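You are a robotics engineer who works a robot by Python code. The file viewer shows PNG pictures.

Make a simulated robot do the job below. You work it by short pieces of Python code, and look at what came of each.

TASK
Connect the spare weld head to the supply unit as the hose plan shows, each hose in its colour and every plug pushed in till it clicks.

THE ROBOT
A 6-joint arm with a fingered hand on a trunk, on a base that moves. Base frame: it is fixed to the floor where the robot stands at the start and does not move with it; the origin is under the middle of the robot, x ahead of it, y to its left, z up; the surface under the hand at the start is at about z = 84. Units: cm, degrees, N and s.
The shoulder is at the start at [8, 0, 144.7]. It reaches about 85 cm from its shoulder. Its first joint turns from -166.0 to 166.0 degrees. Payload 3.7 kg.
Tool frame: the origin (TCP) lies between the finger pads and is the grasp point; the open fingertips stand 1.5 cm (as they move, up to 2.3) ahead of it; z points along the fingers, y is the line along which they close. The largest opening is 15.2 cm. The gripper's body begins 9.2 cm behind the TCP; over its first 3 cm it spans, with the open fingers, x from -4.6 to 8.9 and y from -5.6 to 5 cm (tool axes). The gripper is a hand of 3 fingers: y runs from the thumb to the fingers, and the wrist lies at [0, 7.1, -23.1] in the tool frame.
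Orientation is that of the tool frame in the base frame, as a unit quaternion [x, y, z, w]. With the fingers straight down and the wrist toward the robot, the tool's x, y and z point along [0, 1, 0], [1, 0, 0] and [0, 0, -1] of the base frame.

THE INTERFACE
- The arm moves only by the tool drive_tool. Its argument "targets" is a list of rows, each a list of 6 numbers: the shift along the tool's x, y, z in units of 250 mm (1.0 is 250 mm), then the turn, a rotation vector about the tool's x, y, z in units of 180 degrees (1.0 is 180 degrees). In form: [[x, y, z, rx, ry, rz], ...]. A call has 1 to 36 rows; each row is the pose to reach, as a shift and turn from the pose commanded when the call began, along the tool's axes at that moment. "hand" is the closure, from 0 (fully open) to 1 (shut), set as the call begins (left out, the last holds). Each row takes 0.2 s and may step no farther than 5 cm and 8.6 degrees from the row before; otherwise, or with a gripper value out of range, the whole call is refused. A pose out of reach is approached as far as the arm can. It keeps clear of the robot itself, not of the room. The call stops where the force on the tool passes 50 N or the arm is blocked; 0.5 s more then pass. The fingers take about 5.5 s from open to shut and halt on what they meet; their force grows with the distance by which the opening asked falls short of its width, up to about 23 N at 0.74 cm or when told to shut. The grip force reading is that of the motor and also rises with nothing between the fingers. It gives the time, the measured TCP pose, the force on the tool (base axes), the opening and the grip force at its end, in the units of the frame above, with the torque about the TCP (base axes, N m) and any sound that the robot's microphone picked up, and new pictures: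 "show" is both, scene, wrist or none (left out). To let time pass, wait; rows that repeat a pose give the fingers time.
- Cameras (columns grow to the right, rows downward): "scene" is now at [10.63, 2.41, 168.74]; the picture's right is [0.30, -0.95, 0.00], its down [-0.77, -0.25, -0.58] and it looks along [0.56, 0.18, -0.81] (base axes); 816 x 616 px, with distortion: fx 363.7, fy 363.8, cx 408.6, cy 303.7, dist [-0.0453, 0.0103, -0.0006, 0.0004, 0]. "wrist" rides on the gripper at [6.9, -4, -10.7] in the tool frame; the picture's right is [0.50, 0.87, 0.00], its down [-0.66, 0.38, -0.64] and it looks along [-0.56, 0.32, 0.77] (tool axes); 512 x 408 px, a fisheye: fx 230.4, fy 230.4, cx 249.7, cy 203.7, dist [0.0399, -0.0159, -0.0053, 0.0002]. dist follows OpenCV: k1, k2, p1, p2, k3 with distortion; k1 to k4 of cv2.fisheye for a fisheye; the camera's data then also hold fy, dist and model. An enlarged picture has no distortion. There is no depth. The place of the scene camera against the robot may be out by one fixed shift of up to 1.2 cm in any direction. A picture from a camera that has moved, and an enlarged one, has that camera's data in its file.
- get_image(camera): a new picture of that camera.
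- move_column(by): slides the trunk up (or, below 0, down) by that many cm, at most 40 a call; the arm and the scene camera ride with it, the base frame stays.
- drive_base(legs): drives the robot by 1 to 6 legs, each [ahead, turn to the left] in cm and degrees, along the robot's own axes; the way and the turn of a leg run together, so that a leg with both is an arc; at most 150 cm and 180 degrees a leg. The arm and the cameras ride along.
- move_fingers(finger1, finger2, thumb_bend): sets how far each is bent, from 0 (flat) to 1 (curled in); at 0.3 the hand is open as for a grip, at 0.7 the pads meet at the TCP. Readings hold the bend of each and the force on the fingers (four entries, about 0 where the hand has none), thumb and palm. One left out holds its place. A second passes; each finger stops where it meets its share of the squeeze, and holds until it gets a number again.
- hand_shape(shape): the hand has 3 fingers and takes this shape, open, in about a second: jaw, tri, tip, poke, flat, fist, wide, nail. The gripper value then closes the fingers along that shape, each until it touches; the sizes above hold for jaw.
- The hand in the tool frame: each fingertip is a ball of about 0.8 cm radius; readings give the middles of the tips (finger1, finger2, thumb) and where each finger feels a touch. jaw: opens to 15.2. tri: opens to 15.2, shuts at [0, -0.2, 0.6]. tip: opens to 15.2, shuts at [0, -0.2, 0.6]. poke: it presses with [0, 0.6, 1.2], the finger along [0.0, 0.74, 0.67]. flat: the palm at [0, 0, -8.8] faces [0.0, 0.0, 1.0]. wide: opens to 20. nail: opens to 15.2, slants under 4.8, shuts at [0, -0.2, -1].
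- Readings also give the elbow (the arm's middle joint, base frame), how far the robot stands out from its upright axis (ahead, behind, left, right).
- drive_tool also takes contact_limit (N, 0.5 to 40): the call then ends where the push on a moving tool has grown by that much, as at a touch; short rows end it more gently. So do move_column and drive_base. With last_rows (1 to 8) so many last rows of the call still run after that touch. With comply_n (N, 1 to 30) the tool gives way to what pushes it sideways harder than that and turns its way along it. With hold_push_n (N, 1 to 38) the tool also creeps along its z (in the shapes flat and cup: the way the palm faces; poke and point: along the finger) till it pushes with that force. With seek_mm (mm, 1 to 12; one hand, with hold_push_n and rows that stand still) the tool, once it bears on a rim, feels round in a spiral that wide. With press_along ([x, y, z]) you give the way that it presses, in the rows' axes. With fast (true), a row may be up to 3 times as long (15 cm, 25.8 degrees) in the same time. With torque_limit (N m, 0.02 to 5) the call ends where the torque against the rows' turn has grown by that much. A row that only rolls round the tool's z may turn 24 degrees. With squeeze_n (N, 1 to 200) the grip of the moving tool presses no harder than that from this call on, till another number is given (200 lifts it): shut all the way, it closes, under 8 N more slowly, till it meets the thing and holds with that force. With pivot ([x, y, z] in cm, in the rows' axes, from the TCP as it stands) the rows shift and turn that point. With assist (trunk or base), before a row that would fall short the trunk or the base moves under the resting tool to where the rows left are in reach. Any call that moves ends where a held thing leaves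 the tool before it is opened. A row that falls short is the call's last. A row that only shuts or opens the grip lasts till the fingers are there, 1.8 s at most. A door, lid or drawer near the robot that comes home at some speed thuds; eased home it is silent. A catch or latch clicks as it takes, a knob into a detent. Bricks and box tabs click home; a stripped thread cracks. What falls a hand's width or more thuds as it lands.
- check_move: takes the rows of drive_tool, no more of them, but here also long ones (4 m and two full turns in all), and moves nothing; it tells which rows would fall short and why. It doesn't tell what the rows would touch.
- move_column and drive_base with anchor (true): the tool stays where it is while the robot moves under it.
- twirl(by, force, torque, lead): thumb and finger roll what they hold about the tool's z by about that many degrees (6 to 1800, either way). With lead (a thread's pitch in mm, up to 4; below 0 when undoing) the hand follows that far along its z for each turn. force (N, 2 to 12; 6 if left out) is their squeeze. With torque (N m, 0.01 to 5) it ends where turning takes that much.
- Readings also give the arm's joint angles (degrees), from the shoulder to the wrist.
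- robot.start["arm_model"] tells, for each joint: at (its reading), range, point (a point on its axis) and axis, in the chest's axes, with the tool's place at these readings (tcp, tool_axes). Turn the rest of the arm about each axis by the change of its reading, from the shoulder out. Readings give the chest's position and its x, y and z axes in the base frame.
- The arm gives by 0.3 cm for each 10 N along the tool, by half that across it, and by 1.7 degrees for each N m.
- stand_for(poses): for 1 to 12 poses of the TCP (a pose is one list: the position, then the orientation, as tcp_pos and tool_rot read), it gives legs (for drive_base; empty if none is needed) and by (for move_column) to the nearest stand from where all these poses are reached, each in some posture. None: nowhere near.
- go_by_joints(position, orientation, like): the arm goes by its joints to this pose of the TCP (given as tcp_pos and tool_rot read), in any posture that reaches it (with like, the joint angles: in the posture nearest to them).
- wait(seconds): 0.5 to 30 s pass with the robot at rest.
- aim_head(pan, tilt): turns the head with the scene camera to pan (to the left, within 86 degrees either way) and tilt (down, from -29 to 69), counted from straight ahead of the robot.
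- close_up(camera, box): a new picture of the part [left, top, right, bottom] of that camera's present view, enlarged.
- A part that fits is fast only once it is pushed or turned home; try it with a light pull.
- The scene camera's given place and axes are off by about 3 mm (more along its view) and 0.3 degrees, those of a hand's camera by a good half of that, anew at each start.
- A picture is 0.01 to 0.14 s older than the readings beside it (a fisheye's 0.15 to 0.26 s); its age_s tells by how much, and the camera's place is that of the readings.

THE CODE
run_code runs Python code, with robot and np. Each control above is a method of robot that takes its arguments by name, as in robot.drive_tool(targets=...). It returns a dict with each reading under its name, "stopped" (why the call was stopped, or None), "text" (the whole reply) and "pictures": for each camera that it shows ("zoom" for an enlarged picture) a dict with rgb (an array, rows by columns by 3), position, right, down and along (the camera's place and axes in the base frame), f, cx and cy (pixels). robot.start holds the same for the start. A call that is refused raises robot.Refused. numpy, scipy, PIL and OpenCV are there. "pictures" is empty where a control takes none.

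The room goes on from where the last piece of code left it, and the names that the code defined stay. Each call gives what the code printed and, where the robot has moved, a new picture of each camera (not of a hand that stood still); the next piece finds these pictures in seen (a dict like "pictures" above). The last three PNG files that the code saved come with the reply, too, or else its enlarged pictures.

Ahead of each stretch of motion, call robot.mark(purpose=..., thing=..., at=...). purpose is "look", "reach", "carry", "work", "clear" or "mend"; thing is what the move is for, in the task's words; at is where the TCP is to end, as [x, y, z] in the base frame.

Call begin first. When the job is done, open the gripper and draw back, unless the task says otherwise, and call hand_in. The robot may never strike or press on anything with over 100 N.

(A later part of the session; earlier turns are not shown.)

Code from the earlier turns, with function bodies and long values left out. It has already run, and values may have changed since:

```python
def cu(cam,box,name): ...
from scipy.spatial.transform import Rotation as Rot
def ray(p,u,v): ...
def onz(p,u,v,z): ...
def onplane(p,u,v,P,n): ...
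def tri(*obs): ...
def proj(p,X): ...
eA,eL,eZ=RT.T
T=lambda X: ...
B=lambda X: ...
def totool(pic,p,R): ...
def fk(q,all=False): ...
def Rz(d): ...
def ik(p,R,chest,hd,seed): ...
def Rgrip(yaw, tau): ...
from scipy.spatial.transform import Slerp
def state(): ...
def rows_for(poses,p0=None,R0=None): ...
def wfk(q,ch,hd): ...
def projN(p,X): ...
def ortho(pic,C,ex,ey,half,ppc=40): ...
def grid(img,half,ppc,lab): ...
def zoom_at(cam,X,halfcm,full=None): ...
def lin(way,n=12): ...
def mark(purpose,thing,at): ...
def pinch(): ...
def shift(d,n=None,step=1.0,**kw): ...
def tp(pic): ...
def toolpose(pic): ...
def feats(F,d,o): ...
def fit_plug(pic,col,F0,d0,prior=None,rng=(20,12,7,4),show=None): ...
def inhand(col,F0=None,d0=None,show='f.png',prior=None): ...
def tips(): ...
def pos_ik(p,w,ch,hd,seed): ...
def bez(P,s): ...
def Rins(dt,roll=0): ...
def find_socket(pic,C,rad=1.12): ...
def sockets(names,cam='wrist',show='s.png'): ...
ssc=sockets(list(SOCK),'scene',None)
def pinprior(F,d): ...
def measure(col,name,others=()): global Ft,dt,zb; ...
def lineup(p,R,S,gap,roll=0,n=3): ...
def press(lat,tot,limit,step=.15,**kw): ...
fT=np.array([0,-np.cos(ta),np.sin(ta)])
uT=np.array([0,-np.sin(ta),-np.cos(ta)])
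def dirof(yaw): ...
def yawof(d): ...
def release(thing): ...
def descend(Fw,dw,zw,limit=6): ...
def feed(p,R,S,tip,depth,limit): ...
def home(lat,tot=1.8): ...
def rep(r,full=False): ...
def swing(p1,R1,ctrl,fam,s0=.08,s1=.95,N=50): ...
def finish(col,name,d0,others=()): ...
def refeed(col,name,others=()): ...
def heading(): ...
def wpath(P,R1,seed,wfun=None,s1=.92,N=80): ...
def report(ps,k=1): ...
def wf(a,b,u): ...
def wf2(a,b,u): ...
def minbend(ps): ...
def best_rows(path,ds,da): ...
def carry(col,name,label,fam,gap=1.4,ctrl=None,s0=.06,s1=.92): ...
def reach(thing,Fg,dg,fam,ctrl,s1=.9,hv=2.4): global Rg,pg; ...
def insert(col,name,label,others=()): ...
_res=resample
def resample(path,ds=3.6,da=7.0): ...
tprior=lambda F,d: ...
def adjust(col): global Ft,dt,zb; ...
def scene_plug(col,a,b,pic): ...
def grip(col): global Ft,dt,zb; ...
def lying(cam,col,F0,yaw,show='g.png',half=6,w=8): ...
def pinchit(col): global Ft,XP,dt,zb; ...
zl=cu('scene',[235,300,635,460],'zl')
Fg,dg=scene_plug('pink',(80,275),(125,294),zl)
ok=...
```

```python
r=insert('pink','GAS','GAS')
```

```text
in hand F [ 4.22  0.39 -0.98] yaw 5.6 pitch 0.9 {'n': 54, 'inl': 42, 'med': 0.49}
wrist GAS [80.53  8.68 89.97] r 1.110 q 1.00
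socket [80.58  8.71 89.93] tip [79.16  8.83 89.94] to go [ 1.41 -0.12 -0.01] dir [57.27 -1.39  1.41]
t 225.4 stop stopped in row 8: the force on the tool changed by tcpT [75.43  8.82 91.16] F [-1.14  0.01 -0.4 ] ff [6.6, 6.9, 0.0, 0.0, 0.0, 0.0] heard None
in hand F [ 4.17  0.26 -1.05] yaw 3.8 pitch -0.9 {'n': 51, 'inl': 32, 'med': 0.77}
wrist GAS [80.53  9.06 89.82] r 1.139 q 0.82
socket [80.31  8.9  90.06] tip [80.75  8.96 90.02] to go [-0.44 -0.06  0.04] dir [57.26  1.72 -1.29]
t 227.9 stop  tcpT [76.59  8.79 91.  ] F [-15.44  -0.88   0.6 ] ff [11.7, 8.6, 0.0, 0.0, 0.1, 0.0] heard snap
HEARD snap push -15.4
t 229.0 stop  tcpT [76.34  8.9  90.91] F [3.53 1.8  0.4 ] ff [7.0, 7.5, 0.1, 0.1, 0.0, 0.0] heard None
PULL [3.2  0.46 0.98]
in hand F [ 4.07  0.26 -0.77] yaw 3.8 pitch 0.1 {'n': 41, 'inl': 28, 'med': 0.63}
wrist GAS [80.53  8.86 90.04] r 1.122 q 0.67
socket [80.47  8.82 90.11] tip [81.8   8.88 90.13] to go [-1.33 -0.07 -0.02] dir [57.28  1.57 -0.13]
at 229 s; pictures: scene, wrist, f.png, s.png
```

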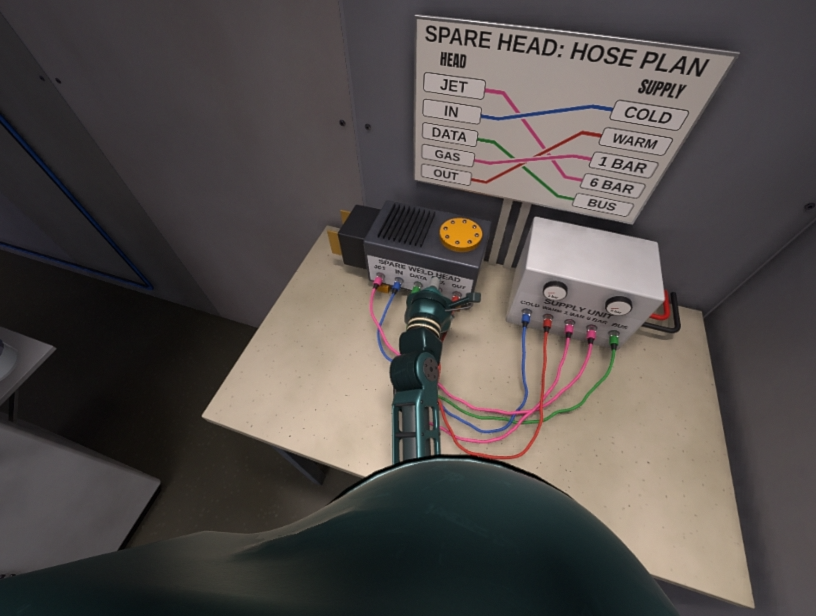

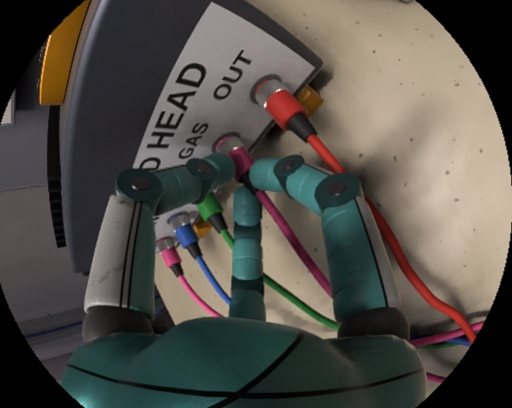

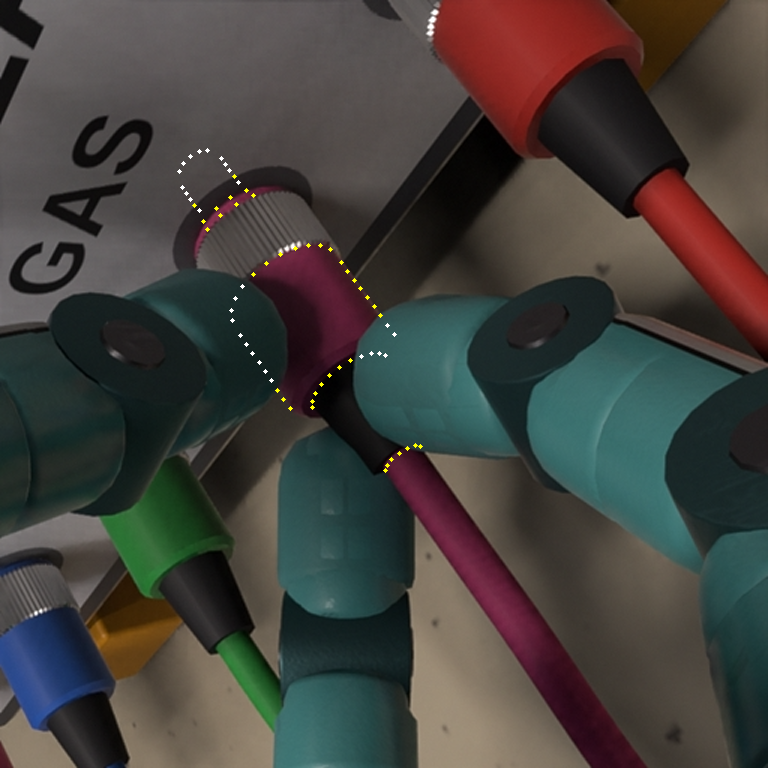

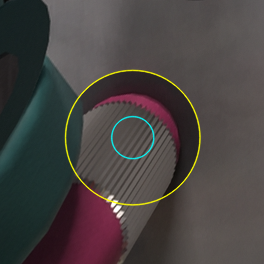

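```python
release('pink hose plug in GAS')
p,R=state()[:2];pe=B([57,37,104]);Re=Rz(30)@R;sl=Slerp([0,1],Rot.from_matrix([R,Re]))
path=[(bez([p,p-eA*3+eZ*7+eL*2,B([68,27,104]),pe],s),sl(s*s).as_matrix()) for s in np.linspace(0,1,60)]
ps=_res(path,ds=2.2,da=5);c=robot.check_move(targets=rows_for(ps))['text'];print(len(ps),c)
if c.startswith('every'):
    mark('clear','hoses and weld head',pe);r=rep(robot.drive_tool(targets=rows_for(ps),hand=0.1));print(r['finger_gap'])
    e1=cu('scene',[360,250,640,470],'e1');e2=cu('scene',[362,255,482,325],'e2');e3=cu('scene',[510,290,635,360],'e3')
    for n,col in dict(JET='pink',IN='blue',DATA='green',GAS='pink',OUT='red',COLD='blue',WARM='red',B1='pink',B6='pink',BUS='green').items():
        X=ssc[n][0];z=zoom_at('scene',X-eA*2,6)
        F,d,i=fit_plug(z,col,X,eA,prior=lambda F,d:np.array([(F[2]-X[2])*30,d[2]*30]),rng=(20,12,11,11));print(n,'gap %.2f'%((X-F)@eA),'yaw %.1f'%yawof(d),i)
```

```text
t 230.4 stop  tcpT [75.37  8.95 93.79] F [0.37 0.21 0.  ] ff [0.1, 0.0, 0.0, 0.1, 0.0, 0.0] heard None
18 every row is in reach
fingertips at the last pose, as now bent (base frame): [[45.9, 49.8, 102.8], [43.2, 52.0, 102.8], [45.7, 52.5, 105.1]]
t 234.4 stop  tcpT [ 56.95  36.84 103.98] F [ 0.25 -0.59  0.  ] ff [0.0, 0.0, 0.1, 0.0, 0.1, 0.0] heard None
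13.38
JET gap -0.02 yaw 0.1 {'n': 55, 'inl': 29, 'med': 0.77}
IN gap 0.01 yaw 0.3 {'n': 55, 'inl': 35, 'med': 0.76}
DATA gap 0.00 yaw 0.3 {'n': 55, 'inl': 39, 'med': 0.74}
GAS gap -0.03 yaw 0.1 {'n': 55, 'inl': 32, 'med': 0.96}
OUT gap -0.02 yaw 0.7 {'n': 55, 'inl': 30, 'med': 0.99}
COLD gap 0.01 yaw 0.4 {'n': 55, 'inl': 27, 'med': 1.0}
WARM gap -0.02 yaw -0.4 {'n': 55, 'inl': 41, 'med': 0.76}
B1 gap -0.00 yaw -1.2 {'n': 55, 'inl': 27, 'med': 1.01}
B6 gap -0.01 yaw -1.3 {'n': 55, 'inl': 31, 'med': 0.99}
BUS gap -0.02 yaw -1.3 {'n': 55, 'inl': 28, 'med': 0.94}
at 234 s; pictures: scene, wrist, e1.png, e2.png, e3.png
```

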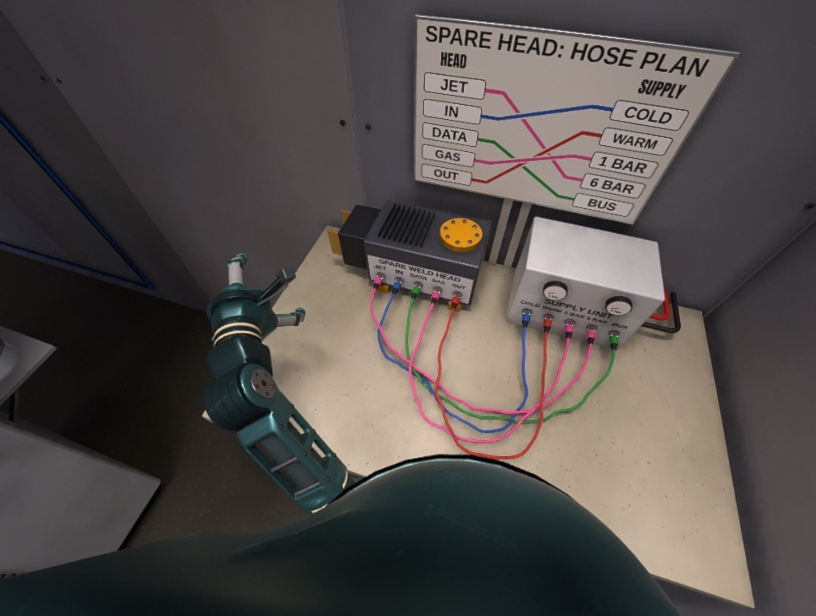

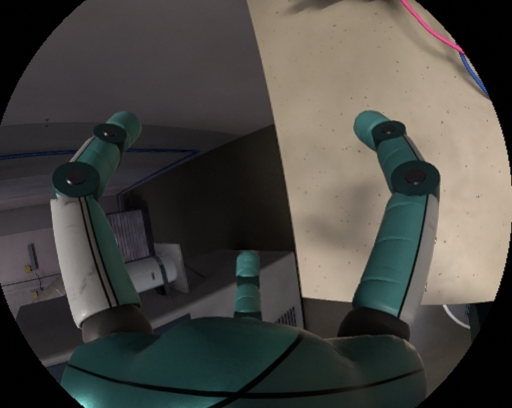

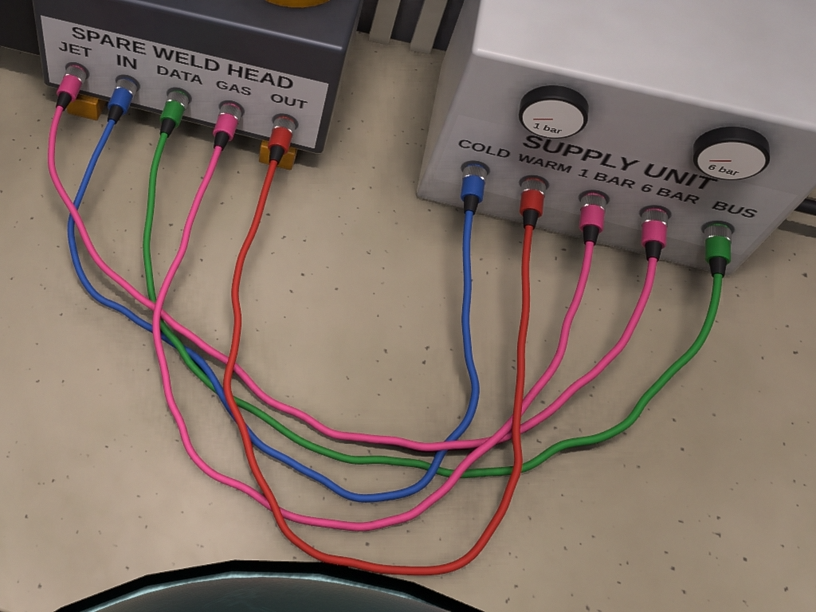

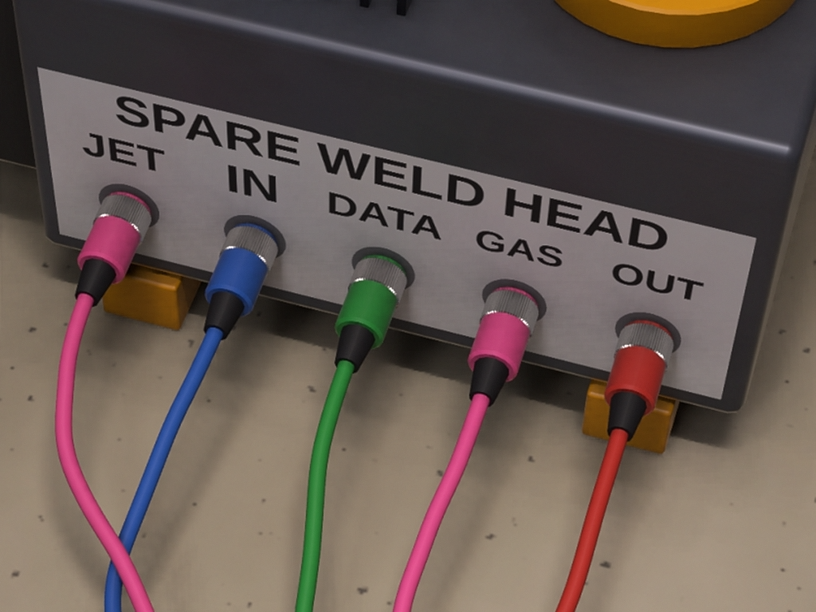

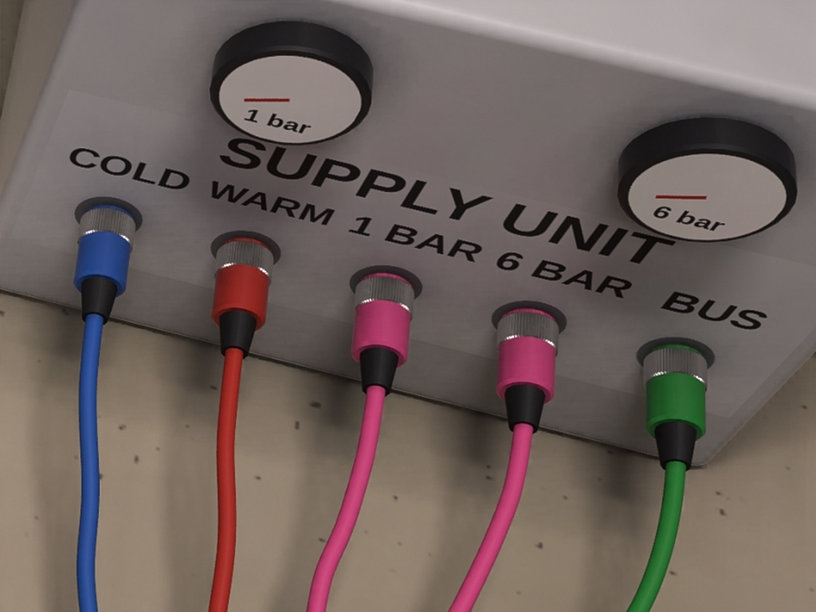

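Request:
hand_in()

```text
Handed in.
```

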